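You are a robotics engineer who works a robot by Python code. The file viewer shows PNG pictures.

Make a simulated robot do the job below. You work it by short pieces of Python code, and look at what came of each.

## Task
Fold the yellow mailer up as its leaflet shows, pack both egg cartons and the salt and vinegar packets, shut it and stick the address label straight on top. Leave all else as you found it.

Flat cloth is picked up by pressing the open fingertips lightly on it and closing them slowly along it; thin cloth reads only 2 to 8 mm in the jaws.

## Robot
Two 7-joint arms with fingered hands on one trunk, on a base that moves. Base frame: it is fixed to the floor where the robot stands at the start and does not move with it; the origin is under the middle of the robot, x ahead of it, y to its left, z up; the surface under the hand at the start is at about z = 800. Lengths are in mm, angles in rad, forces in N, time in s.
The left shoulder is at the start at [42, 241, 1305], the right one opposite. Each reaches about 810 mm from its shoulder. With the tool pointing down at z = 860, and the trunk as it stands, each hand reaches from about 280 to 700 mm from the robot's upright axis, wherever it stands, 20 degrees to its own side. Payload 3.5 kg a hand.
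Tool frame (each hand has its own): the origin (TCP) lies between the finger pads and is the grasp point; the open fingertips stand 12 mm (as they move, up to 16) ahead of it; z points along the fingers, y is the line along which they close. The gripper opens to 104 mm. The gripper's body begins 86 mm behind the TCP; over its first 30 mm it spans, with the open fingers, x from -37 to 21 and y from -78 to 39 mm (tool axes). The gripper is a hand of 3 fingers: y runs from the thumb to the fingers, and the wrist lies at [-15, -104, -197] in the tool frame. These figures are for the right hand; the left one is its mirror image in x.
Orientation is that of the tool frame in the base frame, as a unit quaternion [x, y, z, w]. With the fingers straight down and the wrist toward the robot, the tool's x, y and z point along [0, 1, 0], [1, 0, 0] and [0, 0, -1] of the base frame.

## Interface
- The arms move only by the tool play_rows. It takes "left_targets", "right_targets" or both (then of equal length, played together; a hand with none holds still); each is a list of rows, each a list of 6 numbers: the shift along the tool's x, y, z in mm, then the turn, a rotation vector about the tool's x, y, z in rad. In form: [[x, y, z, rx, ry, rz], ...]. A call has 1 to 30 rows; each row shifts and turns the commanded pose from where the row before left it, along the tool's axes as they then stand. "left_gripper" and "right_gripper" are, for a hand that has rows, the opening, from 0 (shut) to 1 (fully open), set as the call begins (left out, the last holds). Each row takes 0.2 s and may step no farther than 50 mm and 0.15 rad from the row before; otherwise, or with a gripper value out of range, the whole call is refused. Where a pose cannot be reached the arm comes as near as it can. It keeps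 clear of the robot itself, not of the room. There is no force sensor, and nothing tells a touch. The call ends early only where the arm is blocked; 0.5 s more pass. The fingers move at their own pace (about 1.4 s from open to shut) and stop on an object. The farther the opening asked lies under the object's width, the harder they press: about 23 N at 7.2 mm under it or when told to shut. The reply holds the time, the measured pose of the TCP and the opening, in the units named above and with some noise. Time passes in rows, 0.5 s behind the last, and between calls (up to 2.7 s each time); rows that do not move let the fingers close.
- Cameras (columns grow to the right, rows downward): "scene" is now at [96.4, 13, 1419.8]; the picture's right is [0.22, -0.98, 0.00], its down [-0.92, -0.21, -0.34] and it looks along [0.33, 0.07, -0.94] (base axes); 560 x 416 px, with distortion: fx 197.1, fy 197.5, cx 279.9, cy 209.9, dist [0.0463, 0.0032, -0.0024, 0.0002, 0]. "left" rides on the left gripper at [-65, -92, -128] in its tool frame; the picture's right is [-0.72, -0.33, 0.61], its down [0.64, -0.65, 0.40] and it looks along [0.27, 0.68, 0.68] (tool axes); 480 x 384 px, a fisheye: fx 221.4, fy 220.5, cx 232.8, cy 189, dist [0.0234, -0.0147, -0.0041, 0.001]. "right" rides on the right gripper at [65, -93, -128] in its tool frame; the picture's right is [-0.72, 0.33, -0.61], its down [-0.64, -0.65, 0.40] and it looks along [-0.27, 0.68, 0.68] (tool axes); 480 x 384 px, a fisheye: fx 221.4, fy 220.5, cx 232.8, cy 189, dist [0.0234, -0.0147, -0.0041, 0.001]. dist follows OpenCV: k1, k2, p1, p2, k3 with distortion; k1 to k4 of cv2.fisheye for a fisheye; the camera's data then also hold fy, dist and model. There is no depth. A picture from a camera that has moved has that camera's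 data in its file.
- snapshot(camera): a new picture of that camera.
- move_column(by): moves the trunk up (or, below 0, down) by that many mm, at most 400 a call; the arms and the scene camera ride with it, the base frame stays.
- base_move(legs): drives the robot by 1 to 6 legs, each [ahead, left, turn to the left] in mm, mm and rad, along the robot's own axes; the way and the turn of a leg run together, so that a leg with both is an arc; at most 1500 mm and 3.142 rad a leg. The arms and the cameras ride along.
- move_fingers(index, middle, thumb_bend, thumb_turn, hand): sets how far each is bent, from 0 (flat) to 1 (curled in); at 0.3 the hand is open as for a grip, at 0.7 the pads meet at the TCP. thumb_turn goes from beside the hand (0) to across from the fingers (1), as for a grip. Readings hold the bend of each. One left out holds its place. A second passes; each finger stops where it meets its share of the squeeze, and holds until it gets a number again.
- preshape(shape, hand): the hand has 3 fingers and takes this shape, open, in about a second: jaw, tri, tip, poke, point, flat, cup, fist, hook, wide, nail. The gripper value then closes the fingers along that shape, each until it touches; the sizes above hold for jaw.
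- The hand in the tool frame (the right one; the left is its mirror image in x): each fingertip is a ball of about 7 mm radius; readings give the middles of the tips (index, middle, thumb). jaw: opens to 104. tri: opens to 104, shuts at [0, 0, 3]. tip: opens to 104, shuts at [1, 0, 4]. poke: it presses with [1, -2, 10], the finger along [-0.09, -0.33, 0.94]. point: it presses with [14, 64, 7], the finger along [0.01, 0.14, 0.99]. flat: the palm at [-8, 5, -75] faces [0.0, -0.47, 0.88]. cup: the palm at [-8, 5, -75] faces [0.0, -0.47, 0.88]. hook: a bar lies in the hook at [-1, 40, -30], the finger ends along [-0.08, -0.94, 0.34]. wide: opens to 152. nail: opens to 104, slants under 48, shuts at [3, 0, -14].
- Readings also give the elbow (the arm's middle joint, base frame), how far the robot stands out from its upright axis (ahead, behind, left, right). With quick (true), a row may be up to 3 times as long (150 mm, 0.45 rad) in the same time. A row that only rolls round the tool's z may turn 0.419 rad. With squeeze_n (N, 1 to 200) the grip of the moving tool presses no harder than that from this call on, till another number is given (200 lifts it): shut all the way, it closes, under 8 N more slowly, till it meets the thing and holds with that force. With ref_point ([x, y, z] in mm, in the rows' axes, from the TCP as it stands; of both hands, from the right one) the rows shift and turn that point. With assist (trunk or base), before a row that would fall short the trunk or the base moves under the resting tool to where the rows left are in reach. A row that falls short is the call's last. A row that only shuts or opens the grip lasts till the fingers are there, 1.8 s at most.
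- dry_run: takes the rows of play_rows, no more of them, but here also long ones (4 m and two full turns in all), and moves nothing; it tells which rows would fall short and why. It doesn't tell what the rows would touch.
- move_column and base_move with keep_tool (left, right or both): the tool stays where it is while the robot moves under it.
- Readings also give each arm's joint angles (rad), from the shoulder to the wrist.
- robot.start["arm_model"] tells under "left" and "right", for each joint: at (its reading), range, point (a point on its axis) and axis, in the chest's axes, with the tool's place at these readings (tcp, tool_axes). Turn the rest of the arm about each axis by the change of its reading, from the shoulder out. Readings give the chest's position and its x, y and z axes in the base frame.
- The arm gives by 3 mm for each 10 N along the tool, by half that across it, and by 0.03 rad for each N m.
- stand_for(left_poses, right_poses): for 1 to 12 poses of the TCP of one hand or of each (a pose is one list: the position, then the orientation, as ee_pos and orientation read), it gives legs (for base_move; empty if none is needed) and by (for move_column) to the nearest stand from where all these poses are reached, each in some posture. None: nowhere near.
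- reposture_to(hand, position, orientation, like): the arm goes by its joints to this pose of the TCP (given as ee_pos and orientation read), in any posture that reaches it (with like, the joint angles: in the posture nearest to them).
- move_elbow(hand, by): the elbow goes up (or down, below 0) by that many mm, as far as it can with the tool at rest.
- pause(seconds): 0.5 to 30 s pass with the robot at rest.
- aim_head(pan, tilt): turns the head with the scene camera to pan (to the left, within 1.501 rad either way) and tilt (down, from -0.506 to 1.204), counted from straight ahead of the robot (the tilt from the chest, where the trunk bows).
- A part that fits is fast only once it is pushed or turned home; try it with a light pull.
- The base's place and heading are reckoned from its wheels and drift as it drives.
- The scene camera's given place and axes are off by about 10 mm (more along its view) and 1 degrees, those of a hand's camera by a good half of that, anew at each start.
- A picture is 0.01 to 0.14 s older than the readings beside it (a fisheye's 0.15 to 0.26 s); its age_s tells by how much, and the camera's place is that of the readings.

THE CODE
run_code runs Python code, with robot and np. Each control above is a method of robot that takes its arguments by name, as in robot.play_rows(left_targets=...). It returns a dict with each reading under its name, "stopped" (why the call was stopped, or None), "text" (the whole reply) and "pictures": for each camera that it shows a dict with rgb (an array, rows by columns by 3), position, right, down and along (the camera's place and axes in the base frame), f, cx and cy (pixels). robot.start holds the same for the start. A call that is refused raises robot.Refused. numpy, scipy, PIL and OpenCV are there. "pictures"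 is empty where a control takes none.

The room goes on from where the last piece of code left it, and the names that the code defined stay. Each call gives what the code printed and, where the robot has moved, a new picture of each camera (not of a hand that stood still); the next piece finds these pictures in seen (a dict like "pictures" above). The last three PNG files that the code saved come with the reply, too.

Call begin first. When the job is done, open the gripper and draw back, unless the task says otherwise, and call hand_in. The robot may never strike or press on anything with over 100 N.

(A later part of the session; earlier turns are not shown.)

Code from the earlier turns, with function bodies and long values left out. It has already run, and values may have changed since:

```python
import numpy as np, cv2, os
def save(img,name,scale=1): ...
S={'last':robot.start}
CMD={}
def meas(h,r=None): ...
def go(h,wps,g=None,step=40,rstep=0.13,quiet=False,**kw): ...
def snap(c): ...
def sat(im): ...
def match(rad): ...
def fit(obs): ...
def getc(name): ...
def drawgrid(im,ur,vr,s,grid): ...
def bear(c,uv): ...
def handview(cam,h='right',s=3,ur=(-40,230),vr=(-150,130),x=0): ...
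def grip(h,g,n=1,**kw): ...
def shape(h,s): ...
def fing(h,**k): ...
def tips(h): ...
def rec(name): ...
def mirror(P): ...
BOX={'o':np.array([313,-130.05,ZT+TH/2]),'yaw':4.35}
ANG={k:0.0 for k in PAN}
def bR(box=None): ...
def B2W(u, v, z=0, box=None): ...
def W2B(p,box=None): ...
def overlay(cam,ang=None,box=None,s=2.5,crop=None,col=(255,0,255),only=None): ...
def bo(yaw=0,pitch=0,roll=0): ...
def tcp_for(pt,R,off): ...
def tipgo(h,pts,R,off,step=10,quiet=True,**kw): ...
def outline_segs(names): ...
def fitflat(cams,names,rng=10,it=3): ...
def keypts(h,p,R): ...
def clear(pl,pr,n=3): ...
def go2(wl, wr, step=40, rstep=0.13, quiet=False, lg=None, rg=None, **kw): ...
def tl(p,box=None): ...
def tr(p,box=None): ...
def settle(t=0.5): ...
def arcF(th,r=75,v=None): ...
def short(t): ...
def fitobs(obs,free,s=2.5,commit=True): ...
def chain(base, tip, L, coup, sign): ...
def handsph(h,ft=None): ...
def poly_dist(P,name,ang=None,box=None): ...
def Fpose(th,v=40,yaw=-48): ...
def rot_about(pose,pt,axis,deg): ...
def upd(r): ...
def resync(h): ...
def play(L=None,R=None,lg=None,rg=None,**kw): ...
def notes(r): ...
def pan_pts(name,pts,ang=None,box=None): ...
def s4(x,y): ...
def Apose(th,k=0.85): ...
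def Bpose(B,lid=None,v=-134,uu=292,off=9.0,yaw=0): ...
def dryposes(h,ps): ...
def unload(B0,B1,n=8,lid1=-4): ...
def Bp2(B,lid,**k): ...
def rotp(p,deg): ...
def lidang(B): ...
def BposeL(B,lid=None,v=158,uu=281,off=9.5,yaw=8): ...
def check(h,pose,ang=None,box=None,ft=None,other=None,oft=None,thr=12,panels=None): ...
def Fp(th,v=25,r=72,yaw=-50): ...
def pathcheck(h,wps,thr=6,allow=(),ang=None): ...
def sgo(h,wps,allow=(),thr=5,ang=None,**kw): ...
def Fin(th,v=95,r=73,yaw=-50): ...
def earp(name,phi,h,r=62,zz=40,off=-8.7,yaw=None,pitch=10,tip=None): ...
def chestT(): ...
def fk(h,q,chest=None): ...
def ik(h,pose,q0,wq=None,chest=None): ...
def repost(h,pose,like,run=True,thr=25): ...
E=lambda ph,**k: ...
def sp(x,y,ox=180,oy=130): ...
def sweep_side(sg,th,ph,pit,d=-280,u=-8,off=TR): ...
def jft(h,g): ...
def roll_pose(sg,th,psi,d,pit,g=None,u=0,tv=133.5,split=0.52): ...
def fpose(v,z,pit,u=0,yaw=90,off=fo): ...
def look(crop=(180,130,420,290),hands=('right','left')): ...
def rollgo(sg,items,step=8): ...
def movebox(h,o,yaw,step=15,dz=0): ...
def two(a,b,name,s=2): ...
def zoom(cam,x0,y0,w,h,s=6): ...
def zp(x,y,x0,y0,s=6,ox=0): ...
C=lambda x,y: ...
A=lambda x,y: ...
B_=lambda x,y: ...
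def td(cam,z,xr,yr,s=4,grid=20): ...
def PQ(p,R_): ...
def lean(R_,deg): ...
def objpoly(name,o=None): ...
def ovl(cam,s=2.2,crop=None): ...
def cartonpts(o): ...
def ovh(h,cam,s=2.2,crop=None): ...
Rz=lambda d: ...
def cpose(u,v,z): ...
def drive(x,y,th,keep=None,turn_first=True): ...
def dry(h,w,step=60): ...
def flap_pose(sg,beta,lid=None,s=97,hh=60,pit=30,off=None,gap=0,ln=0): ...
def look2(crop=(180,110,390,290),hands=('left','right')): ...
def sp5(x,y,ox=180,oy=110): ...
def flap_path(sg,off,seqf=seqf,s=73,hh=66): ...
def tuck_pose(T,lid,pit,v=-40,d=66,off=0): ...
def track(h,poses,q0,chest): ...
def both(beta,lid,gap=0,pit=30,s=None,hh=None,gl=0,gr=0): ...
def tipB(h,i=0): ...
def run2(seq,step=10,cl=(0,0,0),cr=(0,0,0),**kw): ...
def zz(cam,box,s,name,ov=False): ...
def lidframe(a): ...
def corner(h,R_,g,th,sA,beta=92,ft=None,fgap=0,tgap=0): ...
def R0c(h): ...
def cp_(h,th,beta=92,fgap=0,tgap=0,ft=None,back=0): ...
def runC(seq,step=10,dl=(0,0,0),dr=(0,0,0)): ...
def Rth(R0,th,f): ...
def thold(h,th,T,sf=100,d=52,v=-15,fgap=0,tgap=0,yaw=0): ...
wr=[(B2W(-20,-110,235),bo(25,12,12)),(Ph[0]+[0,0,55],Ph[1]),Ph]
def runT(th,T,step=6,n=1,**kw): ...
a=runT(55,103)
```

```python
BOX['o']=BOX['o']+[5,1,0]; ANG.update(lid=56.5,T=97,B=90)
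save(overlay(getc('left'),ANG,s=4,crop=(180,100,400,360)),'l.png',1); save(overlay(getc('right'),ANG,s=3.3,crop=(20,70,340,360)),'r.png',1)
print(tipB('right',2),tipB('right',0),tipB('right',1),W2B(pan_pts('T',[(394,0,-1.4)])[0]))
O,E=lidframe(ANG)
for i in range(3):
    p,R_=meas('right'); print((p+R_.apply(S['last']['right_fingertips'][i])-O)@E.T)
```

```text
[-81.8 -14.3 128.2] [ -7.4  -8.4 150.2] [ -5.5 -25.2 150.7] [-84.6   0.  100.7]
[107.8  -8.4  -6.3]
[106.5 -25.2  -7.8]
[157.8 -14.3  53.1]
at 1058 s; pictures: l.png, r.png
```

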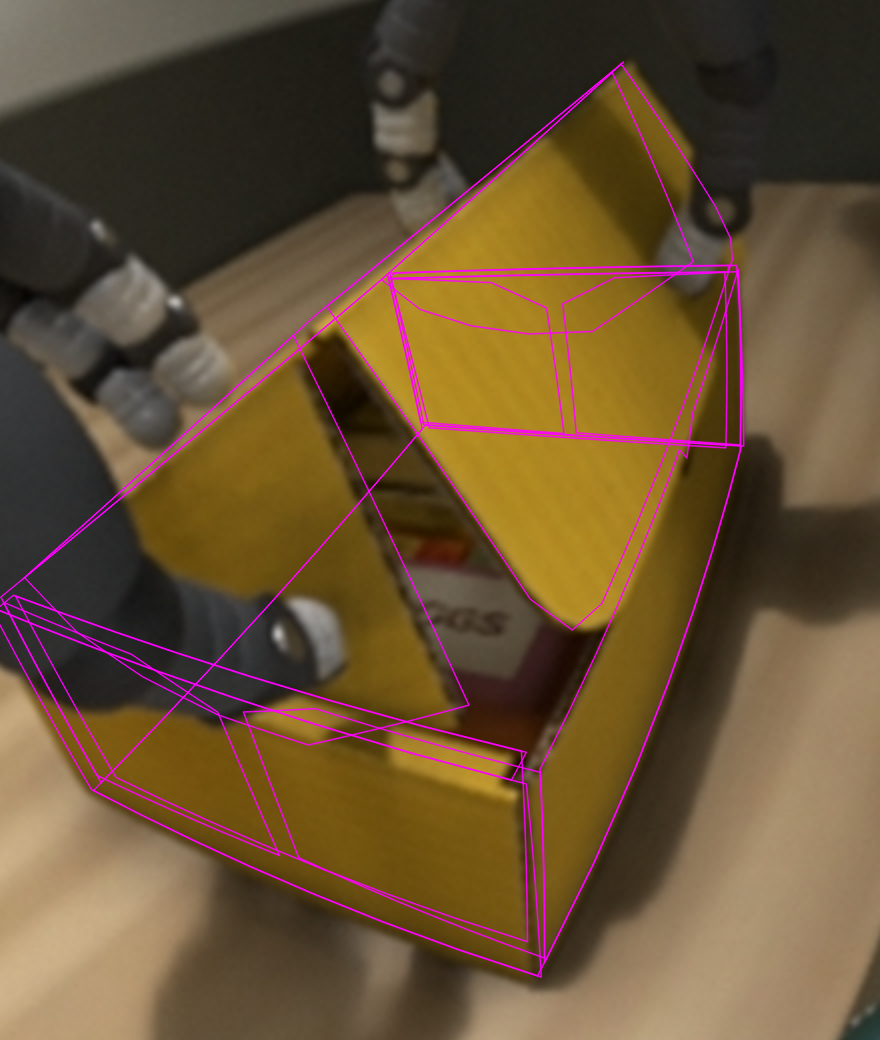

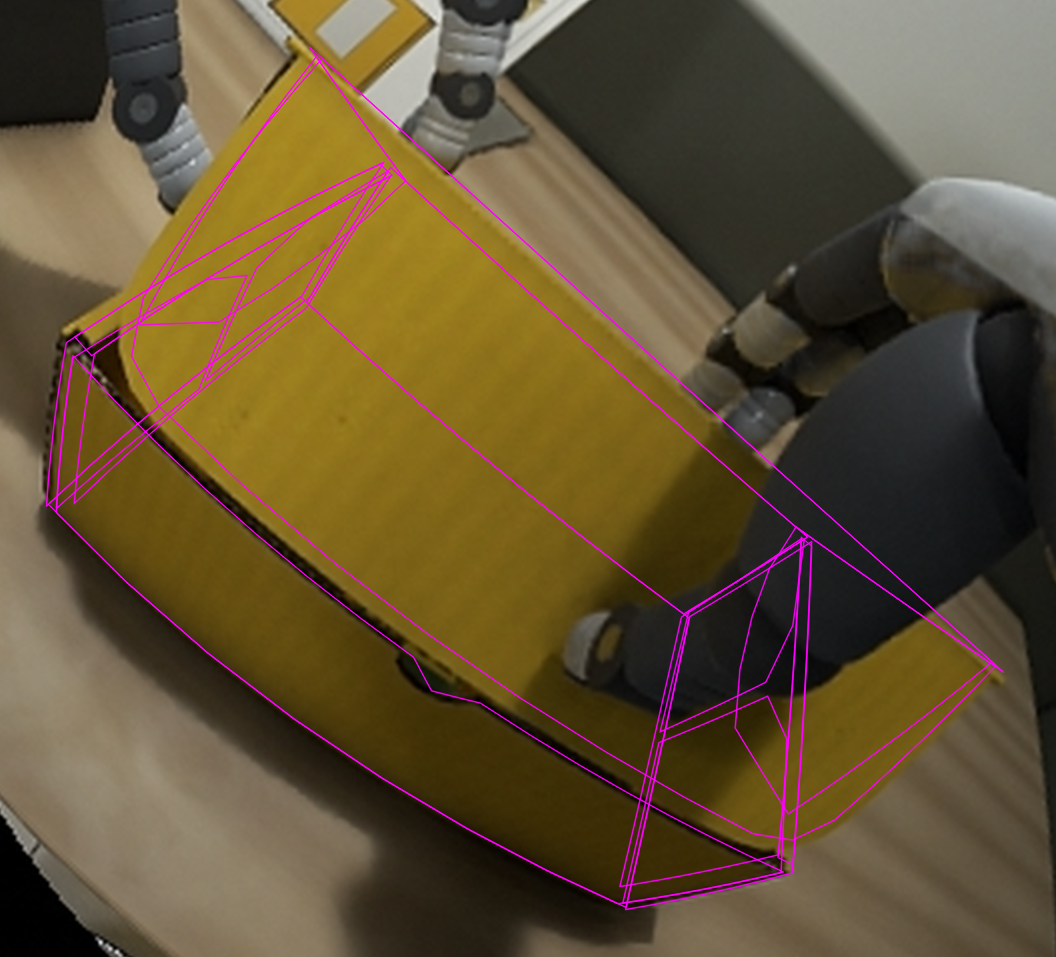

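```python
a=runT(57,107,sf=107,d=52,v=-16,fgap=-1,step=4); ANG.update(a); ANG['T']=105
def look3():
    snap('left'); snap('right')
    save(overlay(getc('left'),ANG,s=4,crop=(180,100,400,360)),'l.png',1); save(overlay(getc('right'),ANG,s=3.3,crop=(20,70,340,360)),'r.png',1)
look3()
```

```text
right pos [280.2 -63.8 940. ] err [-2.8  0.4  1. ] rot err 0.004 w 53.2 j [1.096, 0.175, -2.066, 1.902, -0.108, -1.765, 2.046]
g 0.54 thumb [-72.4 -15.3 122.9] want [-71.9 -16.  121.1] idx [-10.2  -9.4 151. ] want [ -6.6 -10.  150.1]
at 1059 s; pictures: scene, right, l.png, r.png
```

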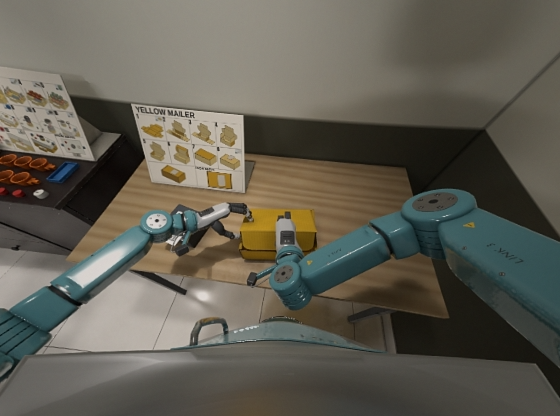

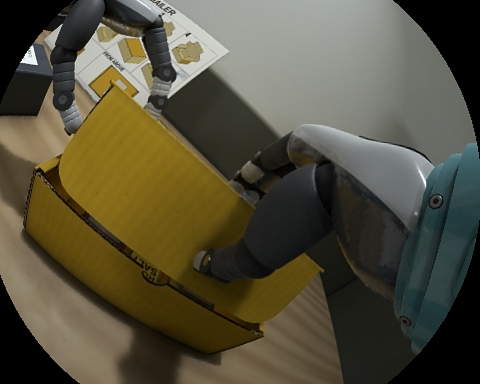

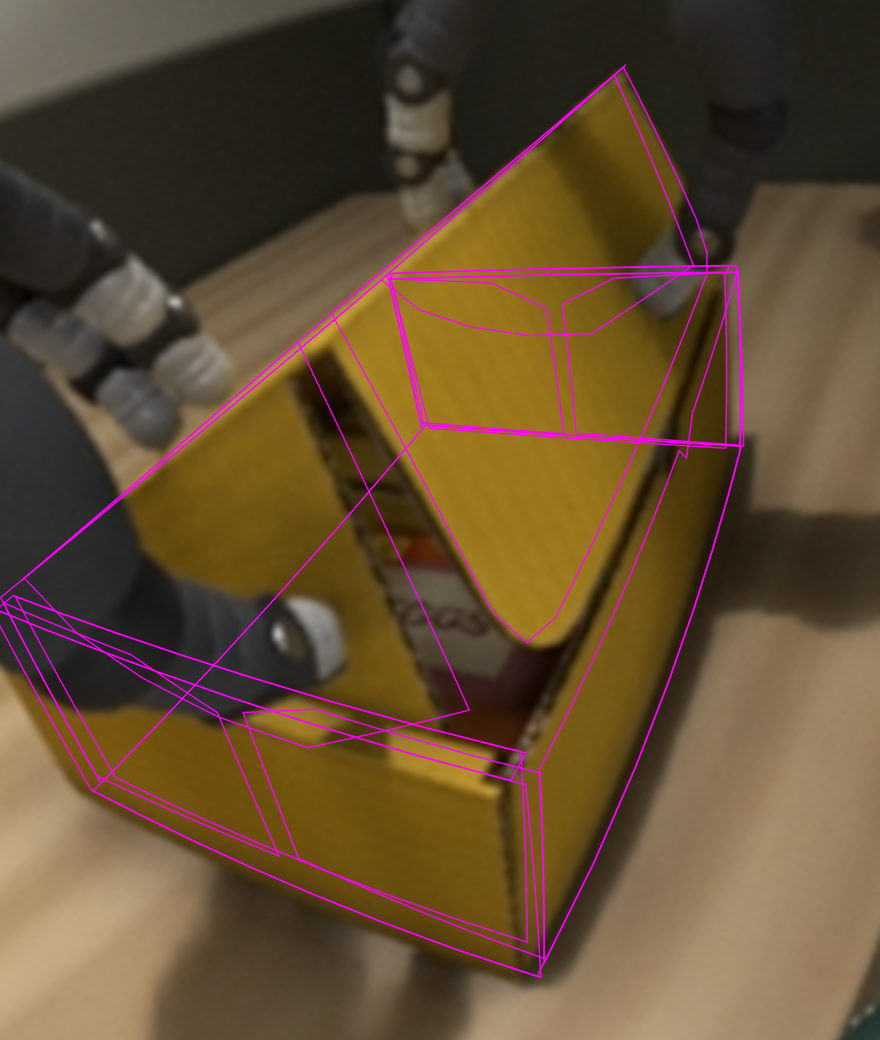

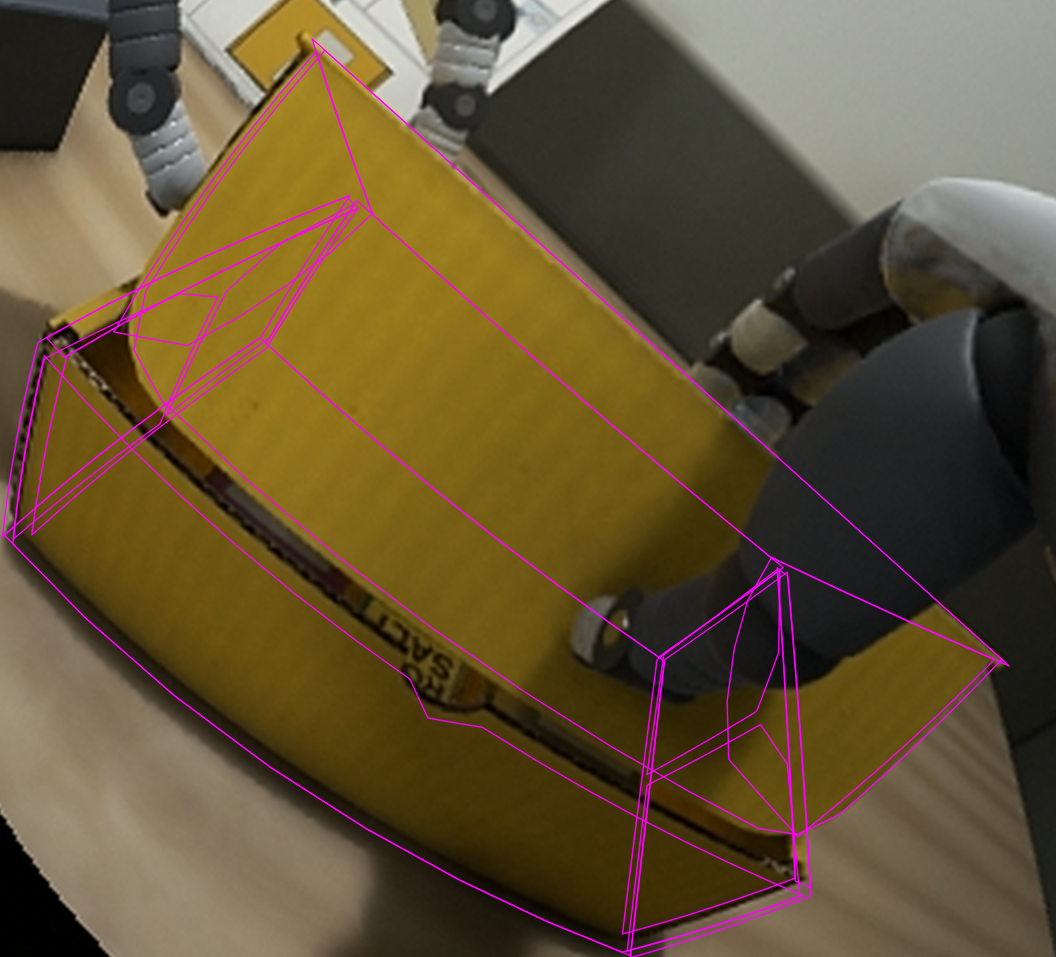

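```python
BOX['o']=BOX['o']+[5.5,0,0]; ANG.update(lid=58.5,T=101)
save(overlay(getc('left'),ANG,s=4,crop=(180,100,400,360)),'l.png',1); save(overlay(getc('right'),ANG,s=3.3,crop=(20,70,340,360)),'r.png',1)
print(W2B(getc('left')['position']),W2B(getc('right')['position']),'tip',W2B(pan_pts('T',[(394,0,-1.4)])[0]))
ql=S['last']['left_joint angles']; res=[]
ft0=jft('left',0.0)
for yaw in (-20,-35,-50,-65,-80):
  for pit in (-25,-15,-5,5,15):
    for rol in (-35,-25,-15,-5):
      R_=bo(yaw,pit,rol); tp=R_.apply(ft0); i=tp[:,0].argmin()
      P=(B2W(89,5,58)-tp[i],R_)
      c=check('left',P,ft=ft0,other=CMD['right'],thr=20)
      w=min([v+(20 if k[2:].startswith(('3-B','x3-B','d3-B')) else 0) for k,v in c.items()]+[30])
      o=track('left',[P],ql,None)[0]
      if o[0]<0.5: res.append((w,yaw,pit,rol,i,o[1],o[3][3],c))
res.sort(key=lambda r:-r[0])
for r in res[:14]: print(np.round(r[:7],2),r[7])
```

```text
[-133.7  215.2  217.9] [-188.    42.7  216.2] tip [-80.1  -0.   92.8]
[ -6.1 -50.   -5.  -15.    2.    0.3   0.4] {'th2-B': -6.1, 'th2-lid': -5.0, 'th3-B': -4.9, 'th3-lid': 1.8, 'idx3-B': 6.1, 'th1-lid': 10.5, 'th1-B': 12.0, 'idx2-B': 15.3, 'mid3-B': 18.6, 'hands cam/idx1': 40.7}
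[ -6.2 -65.   -5.   -5.    2.    0.3   0.5] {'th2-B': -6.2, 'th2-lid': -5.3, 'th3-B': -4.4, 'th3-lid': 1.8, 'idx3-B': 2.1, 'idx2-B': 7.1, 'th1-lid': 9.8, 'idx2-lid': 11.1, 'th1-B': 12.5, 'idx1-B': 12.8, 'idx1-lid': 12.8, 'idx3-lid': 15.8, 'mid3-B': 17.4, 'hands cam/idx1': 38.7}
[ -6.3 -50.  -15.   -5.    2.    0.2   0.3] {'th2-B': -6.3, 'th2-lid': -6.3, 'th3-B': -5.1, 'th3-lid': -0.3, 'idx3-B': 5.6, 'th1-lid': 13.0, 'idx2-B': 14.4, 'th1-B': 15.2, 'hands cam/idx1': 17.0, 'mid3-B': 18.6}
[ -6.8 -20.  -15.  -25.    2.    0.3   0.5] {'th2-B': -6.8, 'th3-B': -5.8, 'th2-lid': -5.5, 'th3-lid': 0.6, 'th1-lid': 11.8, 'idx3-B': 12.2, 'th1-B': 12.6, 'mid3-B': 17.5}
[ -7.1 -35.   -5.  -25.    2.    0.4   0.5] {'th2-B': -7.1, 'th2-lid': -6.4, 'th3-B': -6.1, 'th3-lid': 2.2, 'th1-lid': 8.4, 'th1-B': 9.7, 'idx3-B': 9.9, 'mid3-B': 18.7}
[ -7.8 -65.   15.  -15.    2.    0.2   0.2] {'th2-B': -7.8, 'th2-lid': -7.4, 'th3-B': -5.1, 'th1-lid': 0.6, 'th1-B': 2.2, 'idx3-B': 3.1, 'th3-lid': 6.9, 'idx2-B': 8.7, 'idx2-lid': 10.4, 'idx3-lid': 11.2, 'mid3-B': 17.9, 'idx1-B': 19.6, 'idx1-lid': 19.6}
[ -7.9 -20.  -15.  -15.    2.    0.3   0.7] {'th2-B': -7.9, 'th2-lid': -7.5, 'th3-B': -6.9, 'th3-lid': -0.6, 'th1-lid': 12.3, 'idx3-B': 12.4, 'th1-B': 14.3, 'mid3-B': 18.0, 'hands cam/idx1': 30.5}
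[ -8.1 -35.  -15.   -5.    2.    0.2   0.6] {'th2-B': -8.1, 'th2-lid': -8.0, 'th3-B': -6.8, 'th3-lid': -0.9, 'idx3-B': 9.4, 'th1-lid': 12.0, 'hands cam/idx1': 13.5, 'th1-B': 15.0, 'mid3-B': 19.1}
[ -8.7 -35.    5.  -15.    2.    0.5   1. ] {'th2-lid': -8.7, 'th2-B': -8.2, 'th3-B': -7.2, 'th1-lid': 0.4, 'th3-lid': 3.6, 'th1-B': 9.2, 'idx3-B': 10.4, 'hands cam/idx1': 18.9, 'mid3-B': 19.9}
[ -8.8 -20.   -5.  -15.    2.    0.4   1. ] {'th2-lid': -8.8, 'th2-B': -8.7, 'th3-B': -7.7, 'th3-lid': 1.2, 'th1-lid': 5.5, 'hands cam/idx1': 6.6, 'th1-B': 12.0, 'idx3-B': 13.2, 'mid3-B': 18.8}
[ -9.1 -35.    5.   -5.    2.    0.5   1.1] {'th2-lid': -9.1, 'th3-B': -7.6, 'th2-B': -6.7, 'th1-lid': -1.5, 'hands cam/idx1': -0.7, 'th3-lid': 3.7, 'idx3-B': 10.3, 'th1-B': 12.0, 'cam-lid': 15.7, 'cam-T': 17.0, 'idx2-B': 18.8}
[ -9.1 -65.    5.   -5.    2.    0.4   0.7] {'th2-B': -9.1, 'th2-lid': -9.1, 'th3-B': -5.8, 'idx3-B': 2.4, 'th3-lid': 3.7, 'th1-lid': 4.2, 'idx2-B': 6.6, 'th1-B': 8.4, 'idx2-lid': 8.6, 'idx3-lid': 12.2, 'idx1-B': 13.0, 'idx1-lid': 13.0, 'mid3-B': 17.7}
[ -9.2 -35.   -5.   -5.    2.    0.4   0.9] {'th2-B': -9.2, 'th2-lid': -8.4, 'th3-B': -8.2, 'hands cam/idx1': -4.9, 'th3-lid': 0.8, 'th1-lid': 5.8, 'idx3-B': 10.0, 'th1-B': 13.0, 'mid3-B': 19.7}
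[ -9.2 -50.   15.   -5.    2.    0.5   1. ] {'th2-lid': -9.2, 'th2-B': -7.8, 'th3-B': -6.9, 'th1-lid': -6.5, 'cam-lid': -4.5, 'cam-T': 0.7, 'idx3-B': 6.5, 'th3-lid': 6.5, 'th1-B': 7.9, 'idx2-B': 11.7, 'camarm-lid': 11.8, 'idx2-lid': 12.7, 'idx3-lid': 14.2, 'camarm-T': 15.0, 'mid3-B': 19.5, 'idx1-B': 19.6, 'idx1-lid': 19.6}
at 1059 s; pictures: l.png, r.png
```

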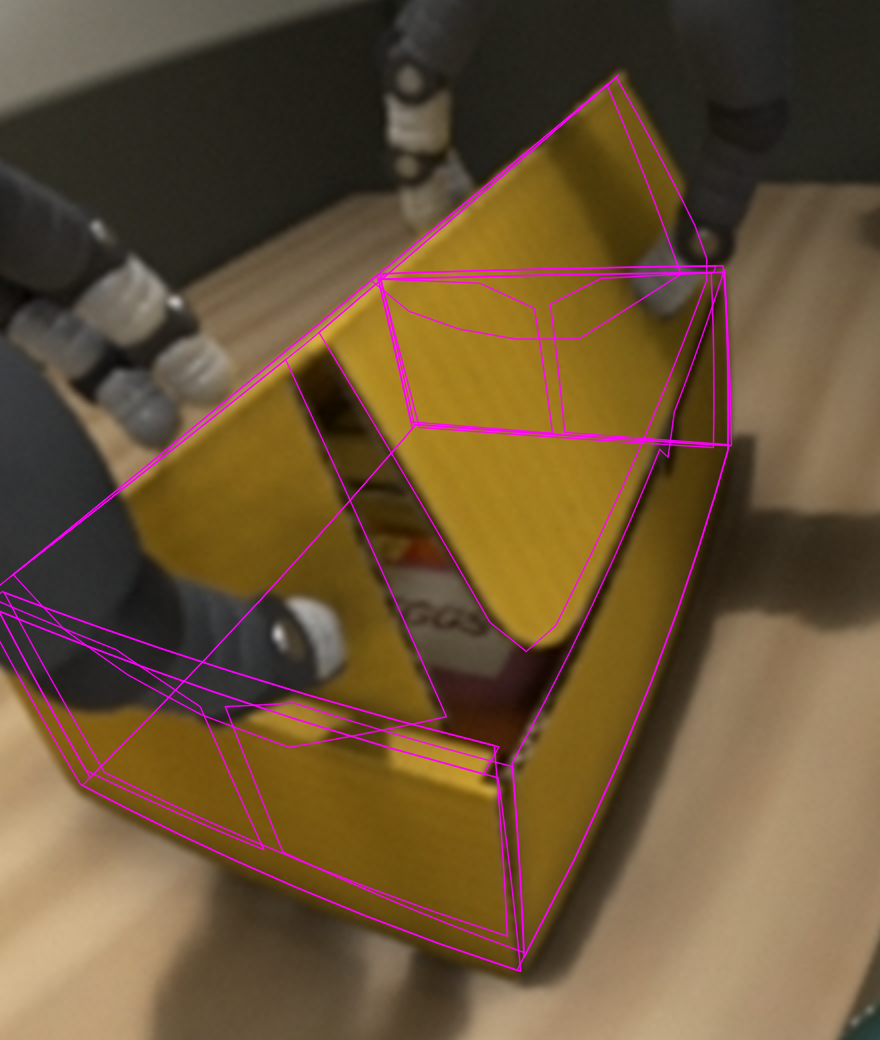

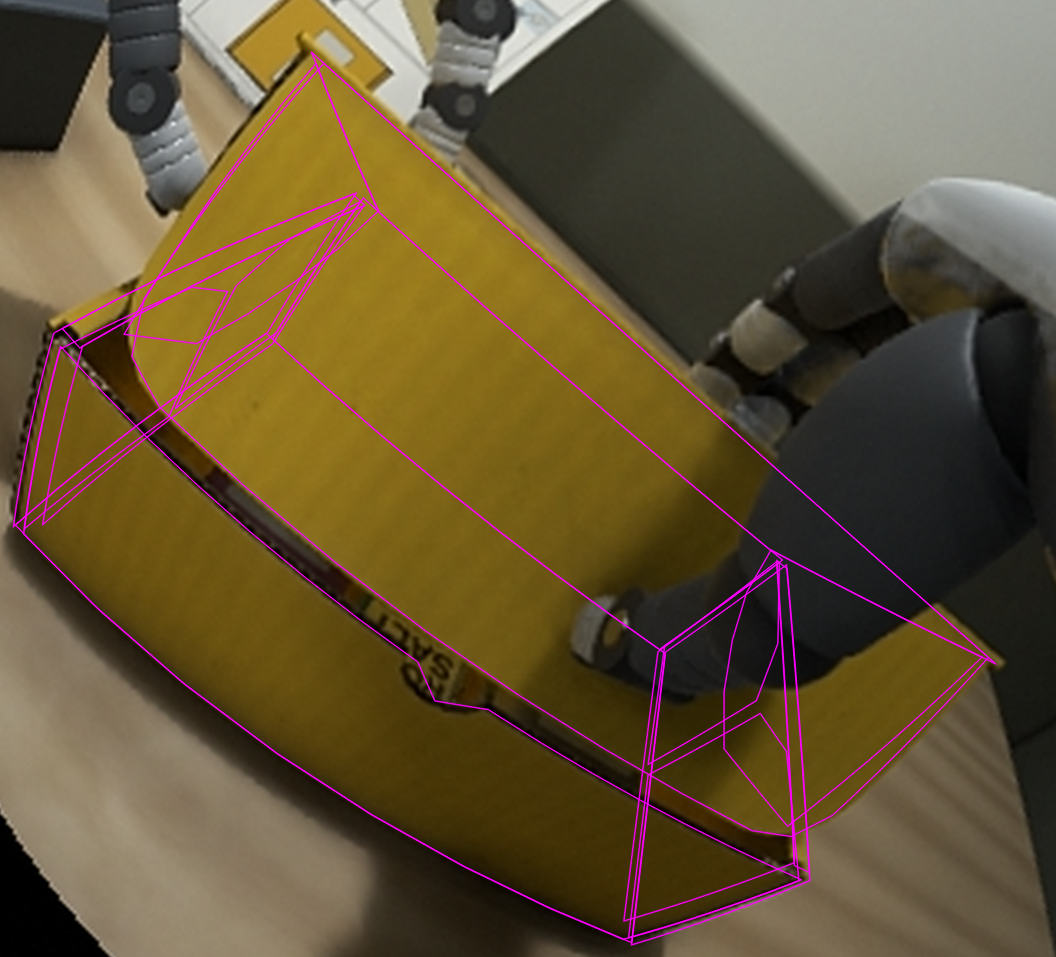

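```python
ftP=np.array([[-13.9,62.0,0.0],[10.0,-7.2,-57.1],[-17.5,31.1,-26.5]]); res=[]
for yaw in (-60,-70,-80,-90,-100):
  for pit in (-5,5,15,25):
    for ln in (-25,-15,-5):
      R_=lean(bo(yaw,pit),ln)
      P=(B2W(88,0,60)-R_.apply(ftP[0]),R_)
      c=check('left',P,ft=ftP,other=CMD['right'],thr=15)
      w=min([v+(10 if k=='idx3-B' else 5 if k=='idx2-B' else 0) for k,v in c.items()]+[30])
      o=track('left',[P],ql,None)[0]
      if o[0]<0.5: res.append((w,yaw,pit,ln,o[1],o[3][3],c))
res.sort(key=lambda r:-r[0])
for r in res[:14]: print(np.round(r[:6],2),r[6])
```

```text
[ -6.8 -80.   -5.   -5.    0.3   0.4] {'th2-lid': -6.8, 'th2-B': -6.4, 'th3-lid': -5.8, 'th3-B': -5.4, 'idx3-B': 0.4, 'idx2-B': 2.6, 'idx2-lid': 3.5, 'idx3-lid': 6.4, 'idx1-B': 11.7, 'idx1-lid': 11.7, 'th1-lid': 11.8}
[ -8.7 -70.   -5.   -5.    0.5   0.8] {'th3-lid': -8.7, 'th2-lid': -8.5, 'th3-B': -4.2, 'th2-B': -0.8, 'idx3-B': 0.4, 'idx2-B': 3.5, 'idx2-lid': 4.2, 'th1-lid': 5.0, 'idx3-lid': 7.1, 'mid2-B': 11.0, 'mid2-lid': 11.0, 'idx1-B': 12.0, 'idx1-lid': 12.0, 'mid1-B': 12.1, 'mid1-lid': 12.1, 'mid3-B': 12.8, 'mid3-lid': 12.8}
[ -9.4 -60.   -5.   -5.    0.5   1. ] {'th2-lid': -9.4, 'th3-lid': -8.6, 'th1-lid': -1.4, 'th3-B': -1.2, 'idx3-B': 0.4, 'mid2-B': 3.6, 'mid2-lid': 3.6, 'mid1-B': 4.2, 'idx2-B': 4.2, 'mid1-lid': 4.2, 'idx2-lid': 4.8, 'mid3-lid': 6.5, 'th2-B': 6.8, 'idx3-lid': 7.7, 'mid3-B': 9.5, 'idx1-B': 12.2, 'idx1-lid': 12.2}
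[ -9.7 -60.   -5.  -15.    0.5   0.7] {'th2-lid': -9.7, 'th3-lid': -8.7, 'th3-B': -4.2, 'idx3-B': 0.4, 'th1-lid': 0.7, 'mid2-B': 3.1, 'mid2-lid': 3.1, 'th2-B': 3.2, 'mid3-lid': 4.8, 'mid3-B': 5.1, 'mid1-B': 6.1, 'mid1-lid': 6.1, 'idx2-B': 6.6, 'idx2-lid': 8.3, 'idx3-lid': 10.1}
[ -9.8 -70.    5.   -5.    0.5   0.8] {'th2-lid': -9.8, 'th1-lid': -8.3, 'th3-lid': -5.5, 'th3-B': -5.1, 'th2-B': -0.1, 'idx3-B': 0.4, 'mid2-B': 1.9, 'mid2-lid': 1.9, 'mid3-B': 2.4, 'mid3-lid': 2.4, 'idx2-B': 2.5, 'idx2-lid': 2.8, 'idx3-lid': 5.9, 'th1-B': 7.3, 'mid1-B': 9.1, 'mid1-lid': 9.1, 'idx1-B': 10.4, 'idx1-lid': 10.4}
[-10.3 -60.    5.   -5.    0.6   1. ] {'th1-lid': -10.3, 'th2-lid': -8.4, 'mid2-lid': -6.0, 'mid2-B': -5.6, 'mid3-lid': -5.5, 'th3-lid': -2.8, 'mid3-B': -1.3, 'mid1-B': -0.3, 'mid1-lid': -0.3, 'th3-B': 0.1, 'idx3-B': 0.4, 'idx2-B': 2.5, 'idx2-lid': 2.8, 'idx3-lid': 6.1, 'th2-B': 8.6, 'idx1-B': 9.8, 'idx1-lid': 9.8, 'cam-lid': 10.0, 'cam-dL': 10.0, 'cam-T': 13.4}
[-11.6 -60.    5.  -15.    0.6   0.7] {'th1-lid': -11.6, 'th2-lid': -10.6, 'mid2-B': -7.3, 'mid2-lid': -7.3, 'mid3-B': -6.8, 'mid3-lid': -6.8, 'th3-lid': -4.8, 'th3-B': -4.0, 'idx3-B': 0.4, 'mid1-B': 3.9, 'th2-B': 4.9, 'mid1-lid': 4.9, 'idx2-B': 5.3, 'idx2-lid': 6.3, 'idx3-lid': 8.5, 'th1-B': 11.7, 'idx1-B': 13.1, 'idx1-lid': 13.1}
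[-12.6 -70.   15.   -5.    0.6   0.6] {'th1-lid': -12.6, 'th3-B': -3.8, 'th2-lid': -1.7, 'mid2-B': -1.6, 'mid3-B': -1.1, 'mid3-lid': -0.5, 'idx3-B': 0.4, 'th3-lid': 0.4, 'mid2-lid': 0.7, 'th2-B': 0.8, 'idx2-B': 1.2, 'idx2-lid': 1.3, 'th1-B': 3.4, 'th1-dL': 4.3, 'idx3-lid': 5.0, 'mid1-B': 7.8, 'idx1-B': 8.0, 'idx1-lid': 8.0, 'mid1-lid': 9.0, 'th2-dL': 14.5}
[-12.9 -60.   15.   -5.    0.6   1. ] {'th1-lid': -12.9, 'mid2-B': -8.9, 'mid3-lid': -6.8, 'mid3-B': -2.7, 'mid1-B': -2.2, 'mid2-lid': -2.2, 'mid1-lid': -0.9, 'idx2-B': 0.2, 'idx2-lid': 0.2, 'idx3-B': 0.4, 'th3-B': 1.9, 'th3-lid': 3.4, 'th1-dL': 4.3, 'idx3-lid': 4.8, 'palm-lid': 4.8, 'palm-dL': 4.8, 'th2-lid': 5.9, 'idx1-lid': 6.8, 'idx1-B': 6.9, 'th2-B': 9.9, 'cam-dL': 12.4, 'cam-lid': 13.3}
[-13.  -60.   15.  -15.    0.6   0.6] {'th1-lid': -13.0, 'mid2-B': -9.2, 'mid3-B': -8.7, 'mid3-lid': -4.9, 'th3-B': -2.2, 'idx3-B': 0.4, 'th3-lid': 1.4, 'th1-dL': 1.6, 'mid2-lid': 2.0, 'mid1-B': 2.5, 'th2-lid': 3.5, 'idx2-B': 3.9, 'idx2-lid': 4.3, 'th2-B': 6.1, 'mid1-lid': 6.3, 'idx3-lid': 7.2, 'th1-B': 9.6, 'idx1-B': 9.7, 'idx1-lid': 9.7, 'palm-lid': 11.7, 'palm-dL': 11.7, 'th1-bL': 14.4, 'th1-IL': 14.4}
[-17.2 -60.   25.   -5.    0.6   0.8] {'th1-lid': -17.2, 'th1-dL': -13.0, 'palm-lid': -11.0, 'palm-dL': -10.5, 'mid2-B': -9.9, 'mid1-B': -3.2, 'idx2-B': -2.5, 'idx2-lid': -2.5, 'mid3-B': -1.6, 'mid1-lid': -1.6, 'idx3-B': 0.4, 'mid3-lid': 0.4, 'idx1-lid': 3.0, 'th3-B': 3.2, 'idx1-B': 3.2, 'idx3-lid': 3.9, 'th1-bL': 5.2, 'th1-IL': 5.2, 'mid2-lid': 8.5, 'th1-eBL': 9.0, 'th3-lid': 9.7, 'th2-B': 10.3, 'th1-SL': 10.8, 'palm-SL': 11.0, 'palm-bL': 11.0, 'palm-IL': 12.2, 'mid3-dL': 13.9, 'palm-eBL': 14.0}
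at 1059 s; pictures: none, as the robot has not moved
```

```python
res=[]
for g in (0.5,0.8):
 ft=jft('left',g)
 for v in (10,25,40):
  for yaw in (-65,-75,-85,-95):
   for pit in (-25,-15,-5,5):
    for ln in (-14,-7,0):
      R_=lean(bo(yaw,pit),ln)
      P=(B2W(88,v,70)-R_.apply(ft[0]),R_)
      c=check('left',P,ft=ft,other=CMD['right'],thr=12,panels=['B','lid','dL','SL'])
      w=min([x+(10 if k=='idx3-B' else 6 if k[:4] in('idx2','idx3') else 0) for k,x in c.items()]+[30])
      if w<3: continue
      o=track('left',[P],ql,None)[0]
      if o[0]<0.5: res.append((w,g,v,yaw,pit,ln,o[1],o[3][3],c))
res.sort(key=lambda r:(r[2],-r[7]))
for r in res[:30]: print(np.round(r[:8],2),r[8])
```

```text
[  8.3   0.8  10.  -75.  -25.    0.    0.3   0.7] {'idx3-B': 0.4, 'idx2-B': 2.3, 'idx2-lid': 2.6, 'idx3-lid': 3.5, 'th3-lid': 10.2}
[  4.3   0.8  10.  -85.  -15.    0.    0.4   0.7] {'idx2-B': -0.1, 'idx2-lid': 0.1, 'idx3-B': 0.4, 'idx3-lid': 0.6, 'th3-B': 4.3, 'th3-lid': 4.3, 'th3-dL': 5.9}
[  5.9   0.8  10.  -85.  -25.    0.    0.2   0.5] {'idx2-B': -0.1, 'idx2-lid': -0.1, 'idx3-B': 0.4, 'idx3-lid': 1.5, 'idx1-lid': 10.8, 'idx1-B': 10.9}
[  4.    0.8  10.  -95.  -15.    0.    0.2   0.3] {'idx2-B': -2.0, 'idx2-lid': -1.7, 'idx3-B': -1.5, 'idx3-lid': -1.2, 'idx1-lid': 12.0}
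[  5.5   0.5  10.  -85.  -25.    0.    0.1   0.2] {'idx2-B': 0.1, 'idx2-lid': 0.1, 'idx3-B': 0.4, 'idx3-lid': 3.7, 'idx1-B': 5.5, 'idx1-lid': 5.5, 'th3-B': 8.3, 'th3-lid': 8.3}
[  8.3   0.8  25.  -75.  -25.    0.    0.3   0.7] {'idx3-B': 0.4, 'idx2-B': 2.3, 'idx2-lid': 2.6, 'idx3-lid': 3.5, 'th3-lid': 10.2, 'th3-dL': 10.2}
[  4.3   0.8  25.  -85.  -15.    0.    0.4   0.7] {'idx2-B': -0.1, 'idx2-lid': 0.1, 'idx3-B': 0.4, 'idx3-lid': 0.6, 'th3-B': 4.3, 'th3-SL': 5.3, 'th3-lid': 7.0, 'th3-dL': 7.1}
[  5.9   0.8  25.  -85.  -25.    0.    0.3   0.6] {'idx2-B': -0.1, 'idx2-lid': -0.1, 'idx3-B': 0.4, 'idx3-lid': 1.5, 'idx1-lid': 10.8, 'idx1-B': 10.9}
[  5.5   0.5  25.  -85.  -25.    0.    0.2   0.4] {'idx2-B': 0.1, 'idx2-lid': 0.1, 'idx3-B': 0.4, 'idx3-lid': 3.7, 'idx1-B': 5.5, 'idx1-lid': 5.5, 'th3-B': 8.3, 'th3-lid': 8.3}
[  4.    0.8  25.  -95.  -15.    0.    0.3   0.4] {'idx2-B': -2.0, 'idx2-lid': -1.7, 'idx3-B': -1.5, 'idx3-lid': -1.2, 'idx1-lid': 12.0}
[  3.2   0.8  25.  -95.  -25.    0.    0.2   0.4] {'idx2-B': -2.8, 'idx2-lid': -2.8, 'idx3-B': -1.7, 'idx3-lid': -0.5, 'idx1-lid': 8.6, 'idx1-B': 9.4}
[  9.7   0.8  25.  -75.  -25.   -7.    0.2   0.3] {'idx3-B': 0.4, 'idx2-B': 4.1, 'idx2-lid': 4.8, 'idx3-lid': 5.3, 'th3-lid': 9.7, 'th3-dL': 9.7}
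[  4.1   0.8  40.  -65.  -15.    0.    0.5   1.1] {'idx3-B': 0.4, 'idx2-B': 3.5, 'idx2-lid': 3.7, 'th3-SL': 4.1, 'idx3-lid': 4.2, 'th3-lid': 7.8, 'th3-dL': 7.8, 'th2-lid': 10.5, 'th2-dL': 10.5}
[  3.4   0.8  40.  -75.   -5.    0.    0.6   1. ] {'idx3-B': 0.4, 'idx2-B': 1.1, 'idx2-lid': 1.1, 'idx3-lid': 1.6, 'th3-SL': 3.4, 'th3-B': 10.5, 'th2-SL': 11.5}
[  3.5   0.8  40.  -75.    5.    0.    0.6   0.9] {'idx3-B': 0.4, 'idx2-B': 0.4, 'idx2-lid': 0.4, 'idx3-lid': 0.9, 'th3-SL': 3.5, 'th2-SL': 6.9, 'th3-B': 10.7}
[  6.3   0.8  40.  -75.  -15.    0.    0.5   0.9] {'idx3-B': 0.4, 'idx2-B': 1.7, 'idx2-lid': 1.9, 'idx3-lid': 2.4, 'th3-SL': 6.3, 'th3-B': 10.9}
[  7.6   0.8  40.  -65.  -25.    0.    0.4   0.9] {'idx3-B': 0.4, 'idx2-B': 4.4, 'idx2-lid': 5.0, 'idx3-lid': 5.5, 'th3-lid': 7.6, 'th3-dL': 7.6}
[  3.5   0.8  40.  -65.  -15.   -7.    0.5   0.9] {'idx3-B': 0.4, 'th3-SL': 3.5, 'idx2-B': 5.2, 'idx2-lid': 5.4, 'idx3-lid': 5.9, 'th3-lid': 8.3, 'th3-dL': 8.3, 'th2-lid': 11.9, 'th2-dL': 11.9}
[  8.3   0.8  40.  -75.  -25.    0.    0.4   0.8] {'idx3-B': 0.4, 'idx2-B': 2.3, 'idx2-lid': 2.6, 'idx3-lid': 3.5}
[  5.9   0.8  40.  -85.  -15.    0.    0.4   0.8] {'idx2-B': -0.1, 'idx2-lid': 0.1, 'idx3-B': 0.4, 'idx3-lid': 0.6, 'th3-SL': 8.5, 'th3-B': 11.0}
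[  5.7   0.8  40.  -85.   -5.    0.    0.5   0.7] {'idx2-B': -0.3, 'idx2-lid': -0.3, 'idx3-B': 0.2, 'idx3-lid': 0.2, 'th3-SL': 6.3, 'th3-B': 10.4}
[  3.4   0.8  40.  -75.   -5.   -7.    0.5   0.7] {'idx3-B': 0.4, 'idx2-B': 2.9, 'idx2-lid': 2.9, 'idx3-lid': 3.4, 'th3-SL': 3.4, 'th3-B': 10.5, 'th2-SL': 11.5}
[  3.5   0.8  40.  -75.    5.   -7.    0.6   0.7] {'idx3-B': 0.4, 'idx2-B': 2.2, 'idx2-lid': 2.2, 'idx3-lid': 2.7, 'th3-SL': 3.5, 'th2-SL': 7.5, 'th3-B': 10.6}
[  5.9   0.8  40.  -75.  -15.   -7.    0.4   0.7] {'idx3-B': 0.4, 'idx2-B': 3.6, 'idx2-lid': 3.7, 'idx3-lid': 4.2, 'th3-SL': 5.9, 'th3-B': 10.7}
[  7.4   0.8  40.  -65.  -25.   -7.    0.4   0.7] {'idx3-B': 0.4, 'idx2-B': 6.1, 'idx2-lid': 6.7, 'idx3-lid': 7.0, 'th3-lid': 7.4, 'th3-dL': 7.4}
[  5.9   0.8  40.  -85.  -25.    0.    0.3   0.7] {'idx2-B': -0.1, 'idx2-lid': -0.1, 'idx3-B': 0.4, 'idx3-lid': 1.5, 'idx1-lid': 10.8, 'idx1-B': 10.9}
[  5.4   0.8  40.  -85.    5.    0.    0.5   0.6] {'idx2-B': -0.6, 'idx2-lid': -0.6, 'idx3-B': -0.1, 'idx3-lid': -0.1, 'th3-SL': 6.5, 'th2-SL': 9.4, 'th3-B': 10.6}
[  5.5   0.5  40.  -85.  -25.    0.    0.3   0.5] {'idx2-B': 0.1, 'idx2-lid': 0.1, 'idx3-B': 0.4, 'idx3-lid': 3.7, 'idx1-B': 5.5, 'idx1-lid': 5.5, 'th3-B': 8.3, 'th3-lid': 8.3, 'th3-dL': 11.5}
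[  4.    0.8  40.  -95.  -15.    0.    0.4   0.5] {'idx2-B': -2.0, 'idx2-lid': -1.7, 'idx3-B': -1.5, 'idx3-lid': -1.2, 'idx1-lid': 12.0}
[  3.2   0.8  40.  -95.  -25.    0.    0.3   0.5] {'idx2-B': -2.8, 'idx2-lid': -2.8, 'idx3-B': -1.7, 'idx3-lid': -0.5, 'idx1-lid': 8.6, 'idx1-B': 9.4}
at 1059 s; pictures: none, as the robot has not moved
```

```python
p,R_=CMD['left']
go('left',[(p+[4,8,16],R_,10),(p+[20,25,50],R_)])
grip('left',0.8,n=3)
ftL=np.array(S['last']['left_fingertips']); print(ftL)
RB=bo(-72,-22)
def stopP(u,z,v=20): return (B2W(u,v,z)-RB.apply(ftL[0]),RB)
sgo('left',[stopP(92,135,45),stopP(98,100,25),stopP(97,70)+(15,)],thr=6)
print(tipB('left',0),tipB('left',1),tipB('left',2))
look2()
```

```text
left pos [327.5  87.5 981.5] err [-1.7 -0.2 -1.4] rot err 0.006 w 51.3 j [0.344, 0.794, -0.621, 1.644, 1.936, -0.682, -0.757]
[[ -6.4  48.8   4.3]
 [ 11.   48.9   3.6]
 [  0.3 -48.7   3.2]]
left pos [418.4  13.2 890. ] err [-1.  -0.5 -2.3] rot err 0.006 w 83.3 j [1.068, 0.066, -1.227, 0.717, 1.168, -1.136, -0.7]
[96.2 19.4 68. ] [112.8  24.5  68.6] [ 74.5 107.2 105. ]
at 1066 s; pictures: scene, right, left, s.png, l.png, r.png
```

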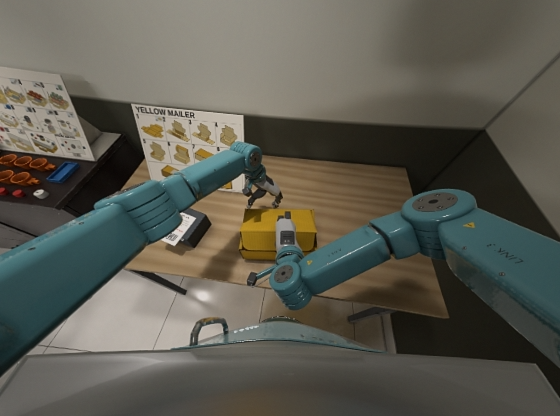

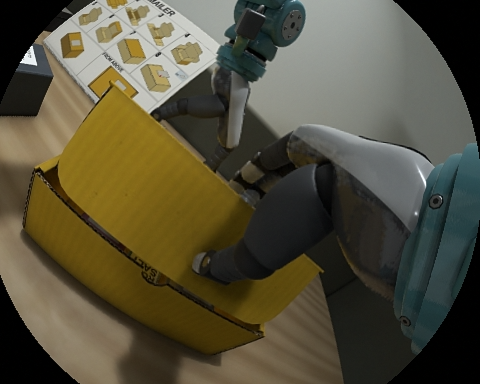

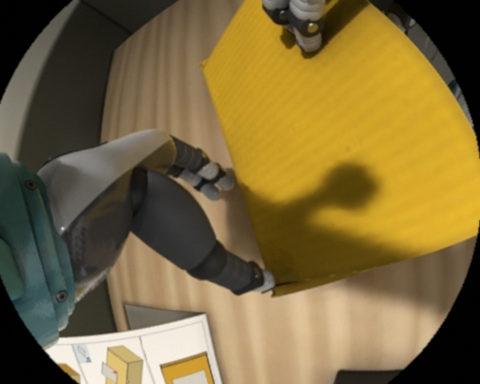

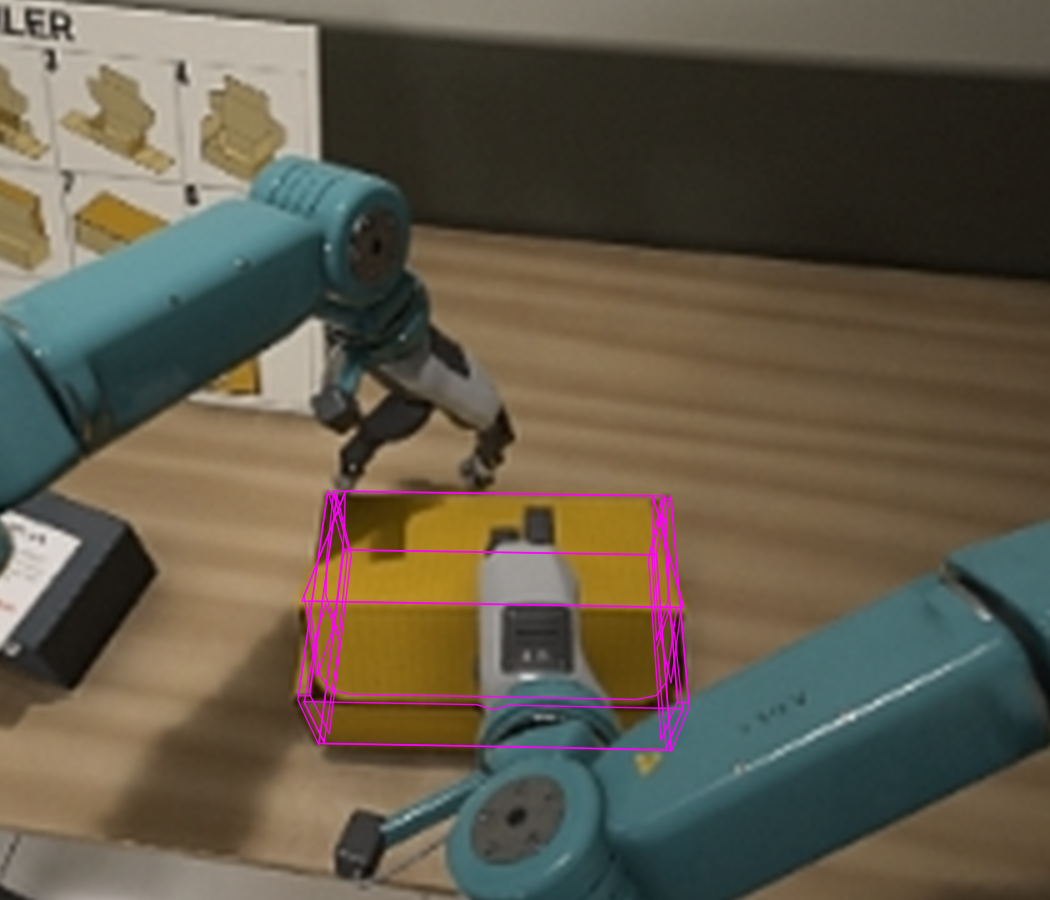

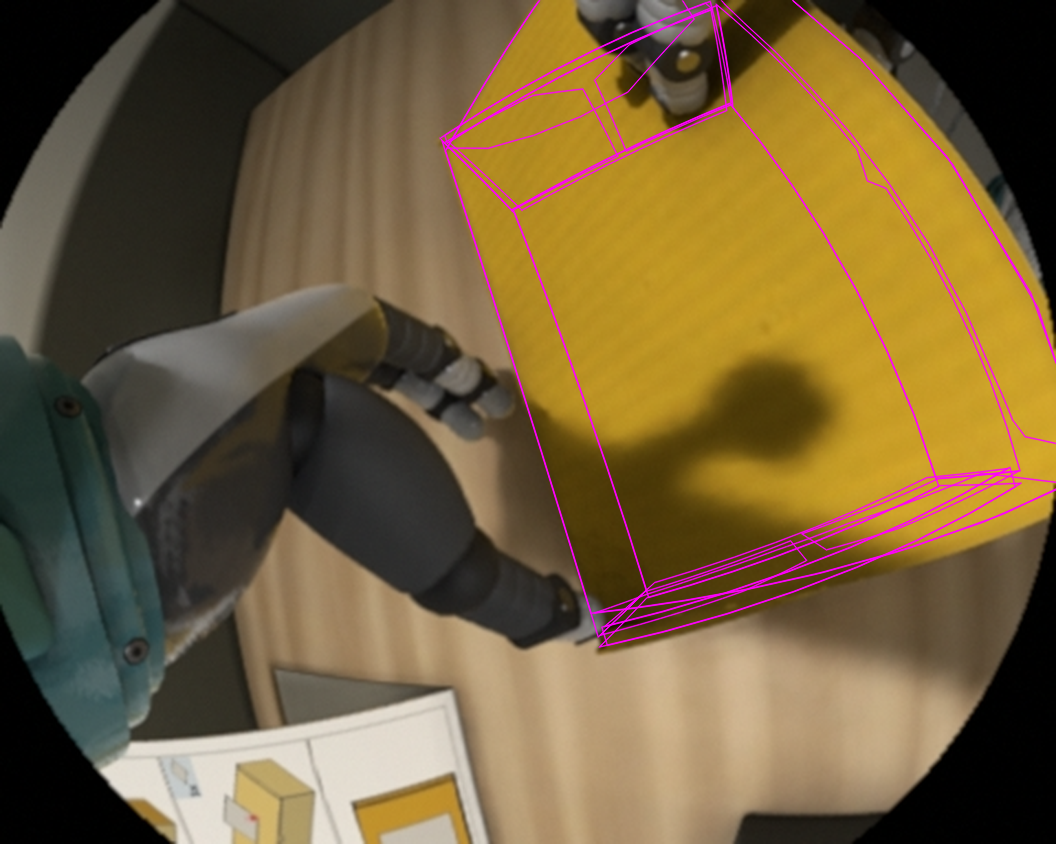

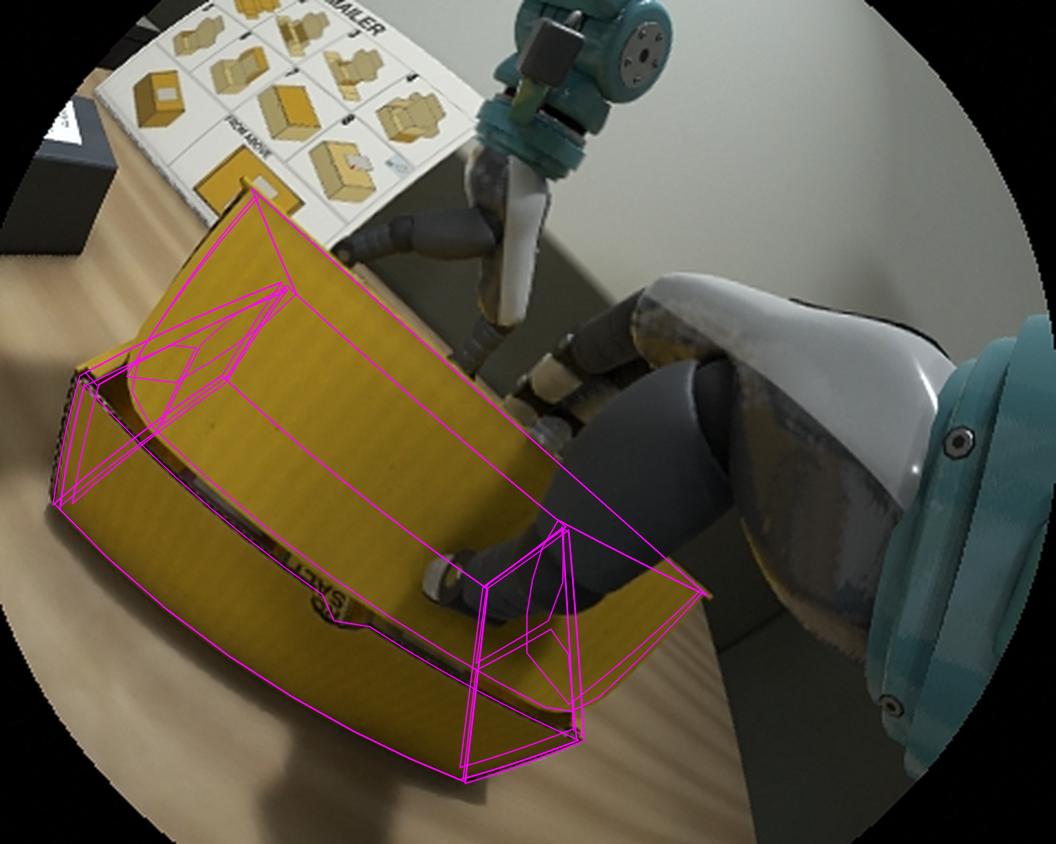

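```python
go('left',[stopP(82,71)+(4,)])
print(tipB('left',0),tipB('right',2),tipB('right',0))
BOX['o']=BOX['o']+[-4,0,0]; ANG.update(lid=58,T=105)
look3(); save(overlay(getc('left'),ANG,s=2.2),'l.png',1)
```

```text
left pos [405.3  13.8 893.3] err [ 0.9 -0.1  0. ] rot err 0.008 w 83.4 j [1.04, 0.136, -1.241, 0.881, 1.134, -1.157, -0.602]
[85. 19. 71.] [-79.5 -15.8 121.3] [-14.8 -10.  151. ]
at 1067 s; pictures: scene, left, r.png, l.png
```

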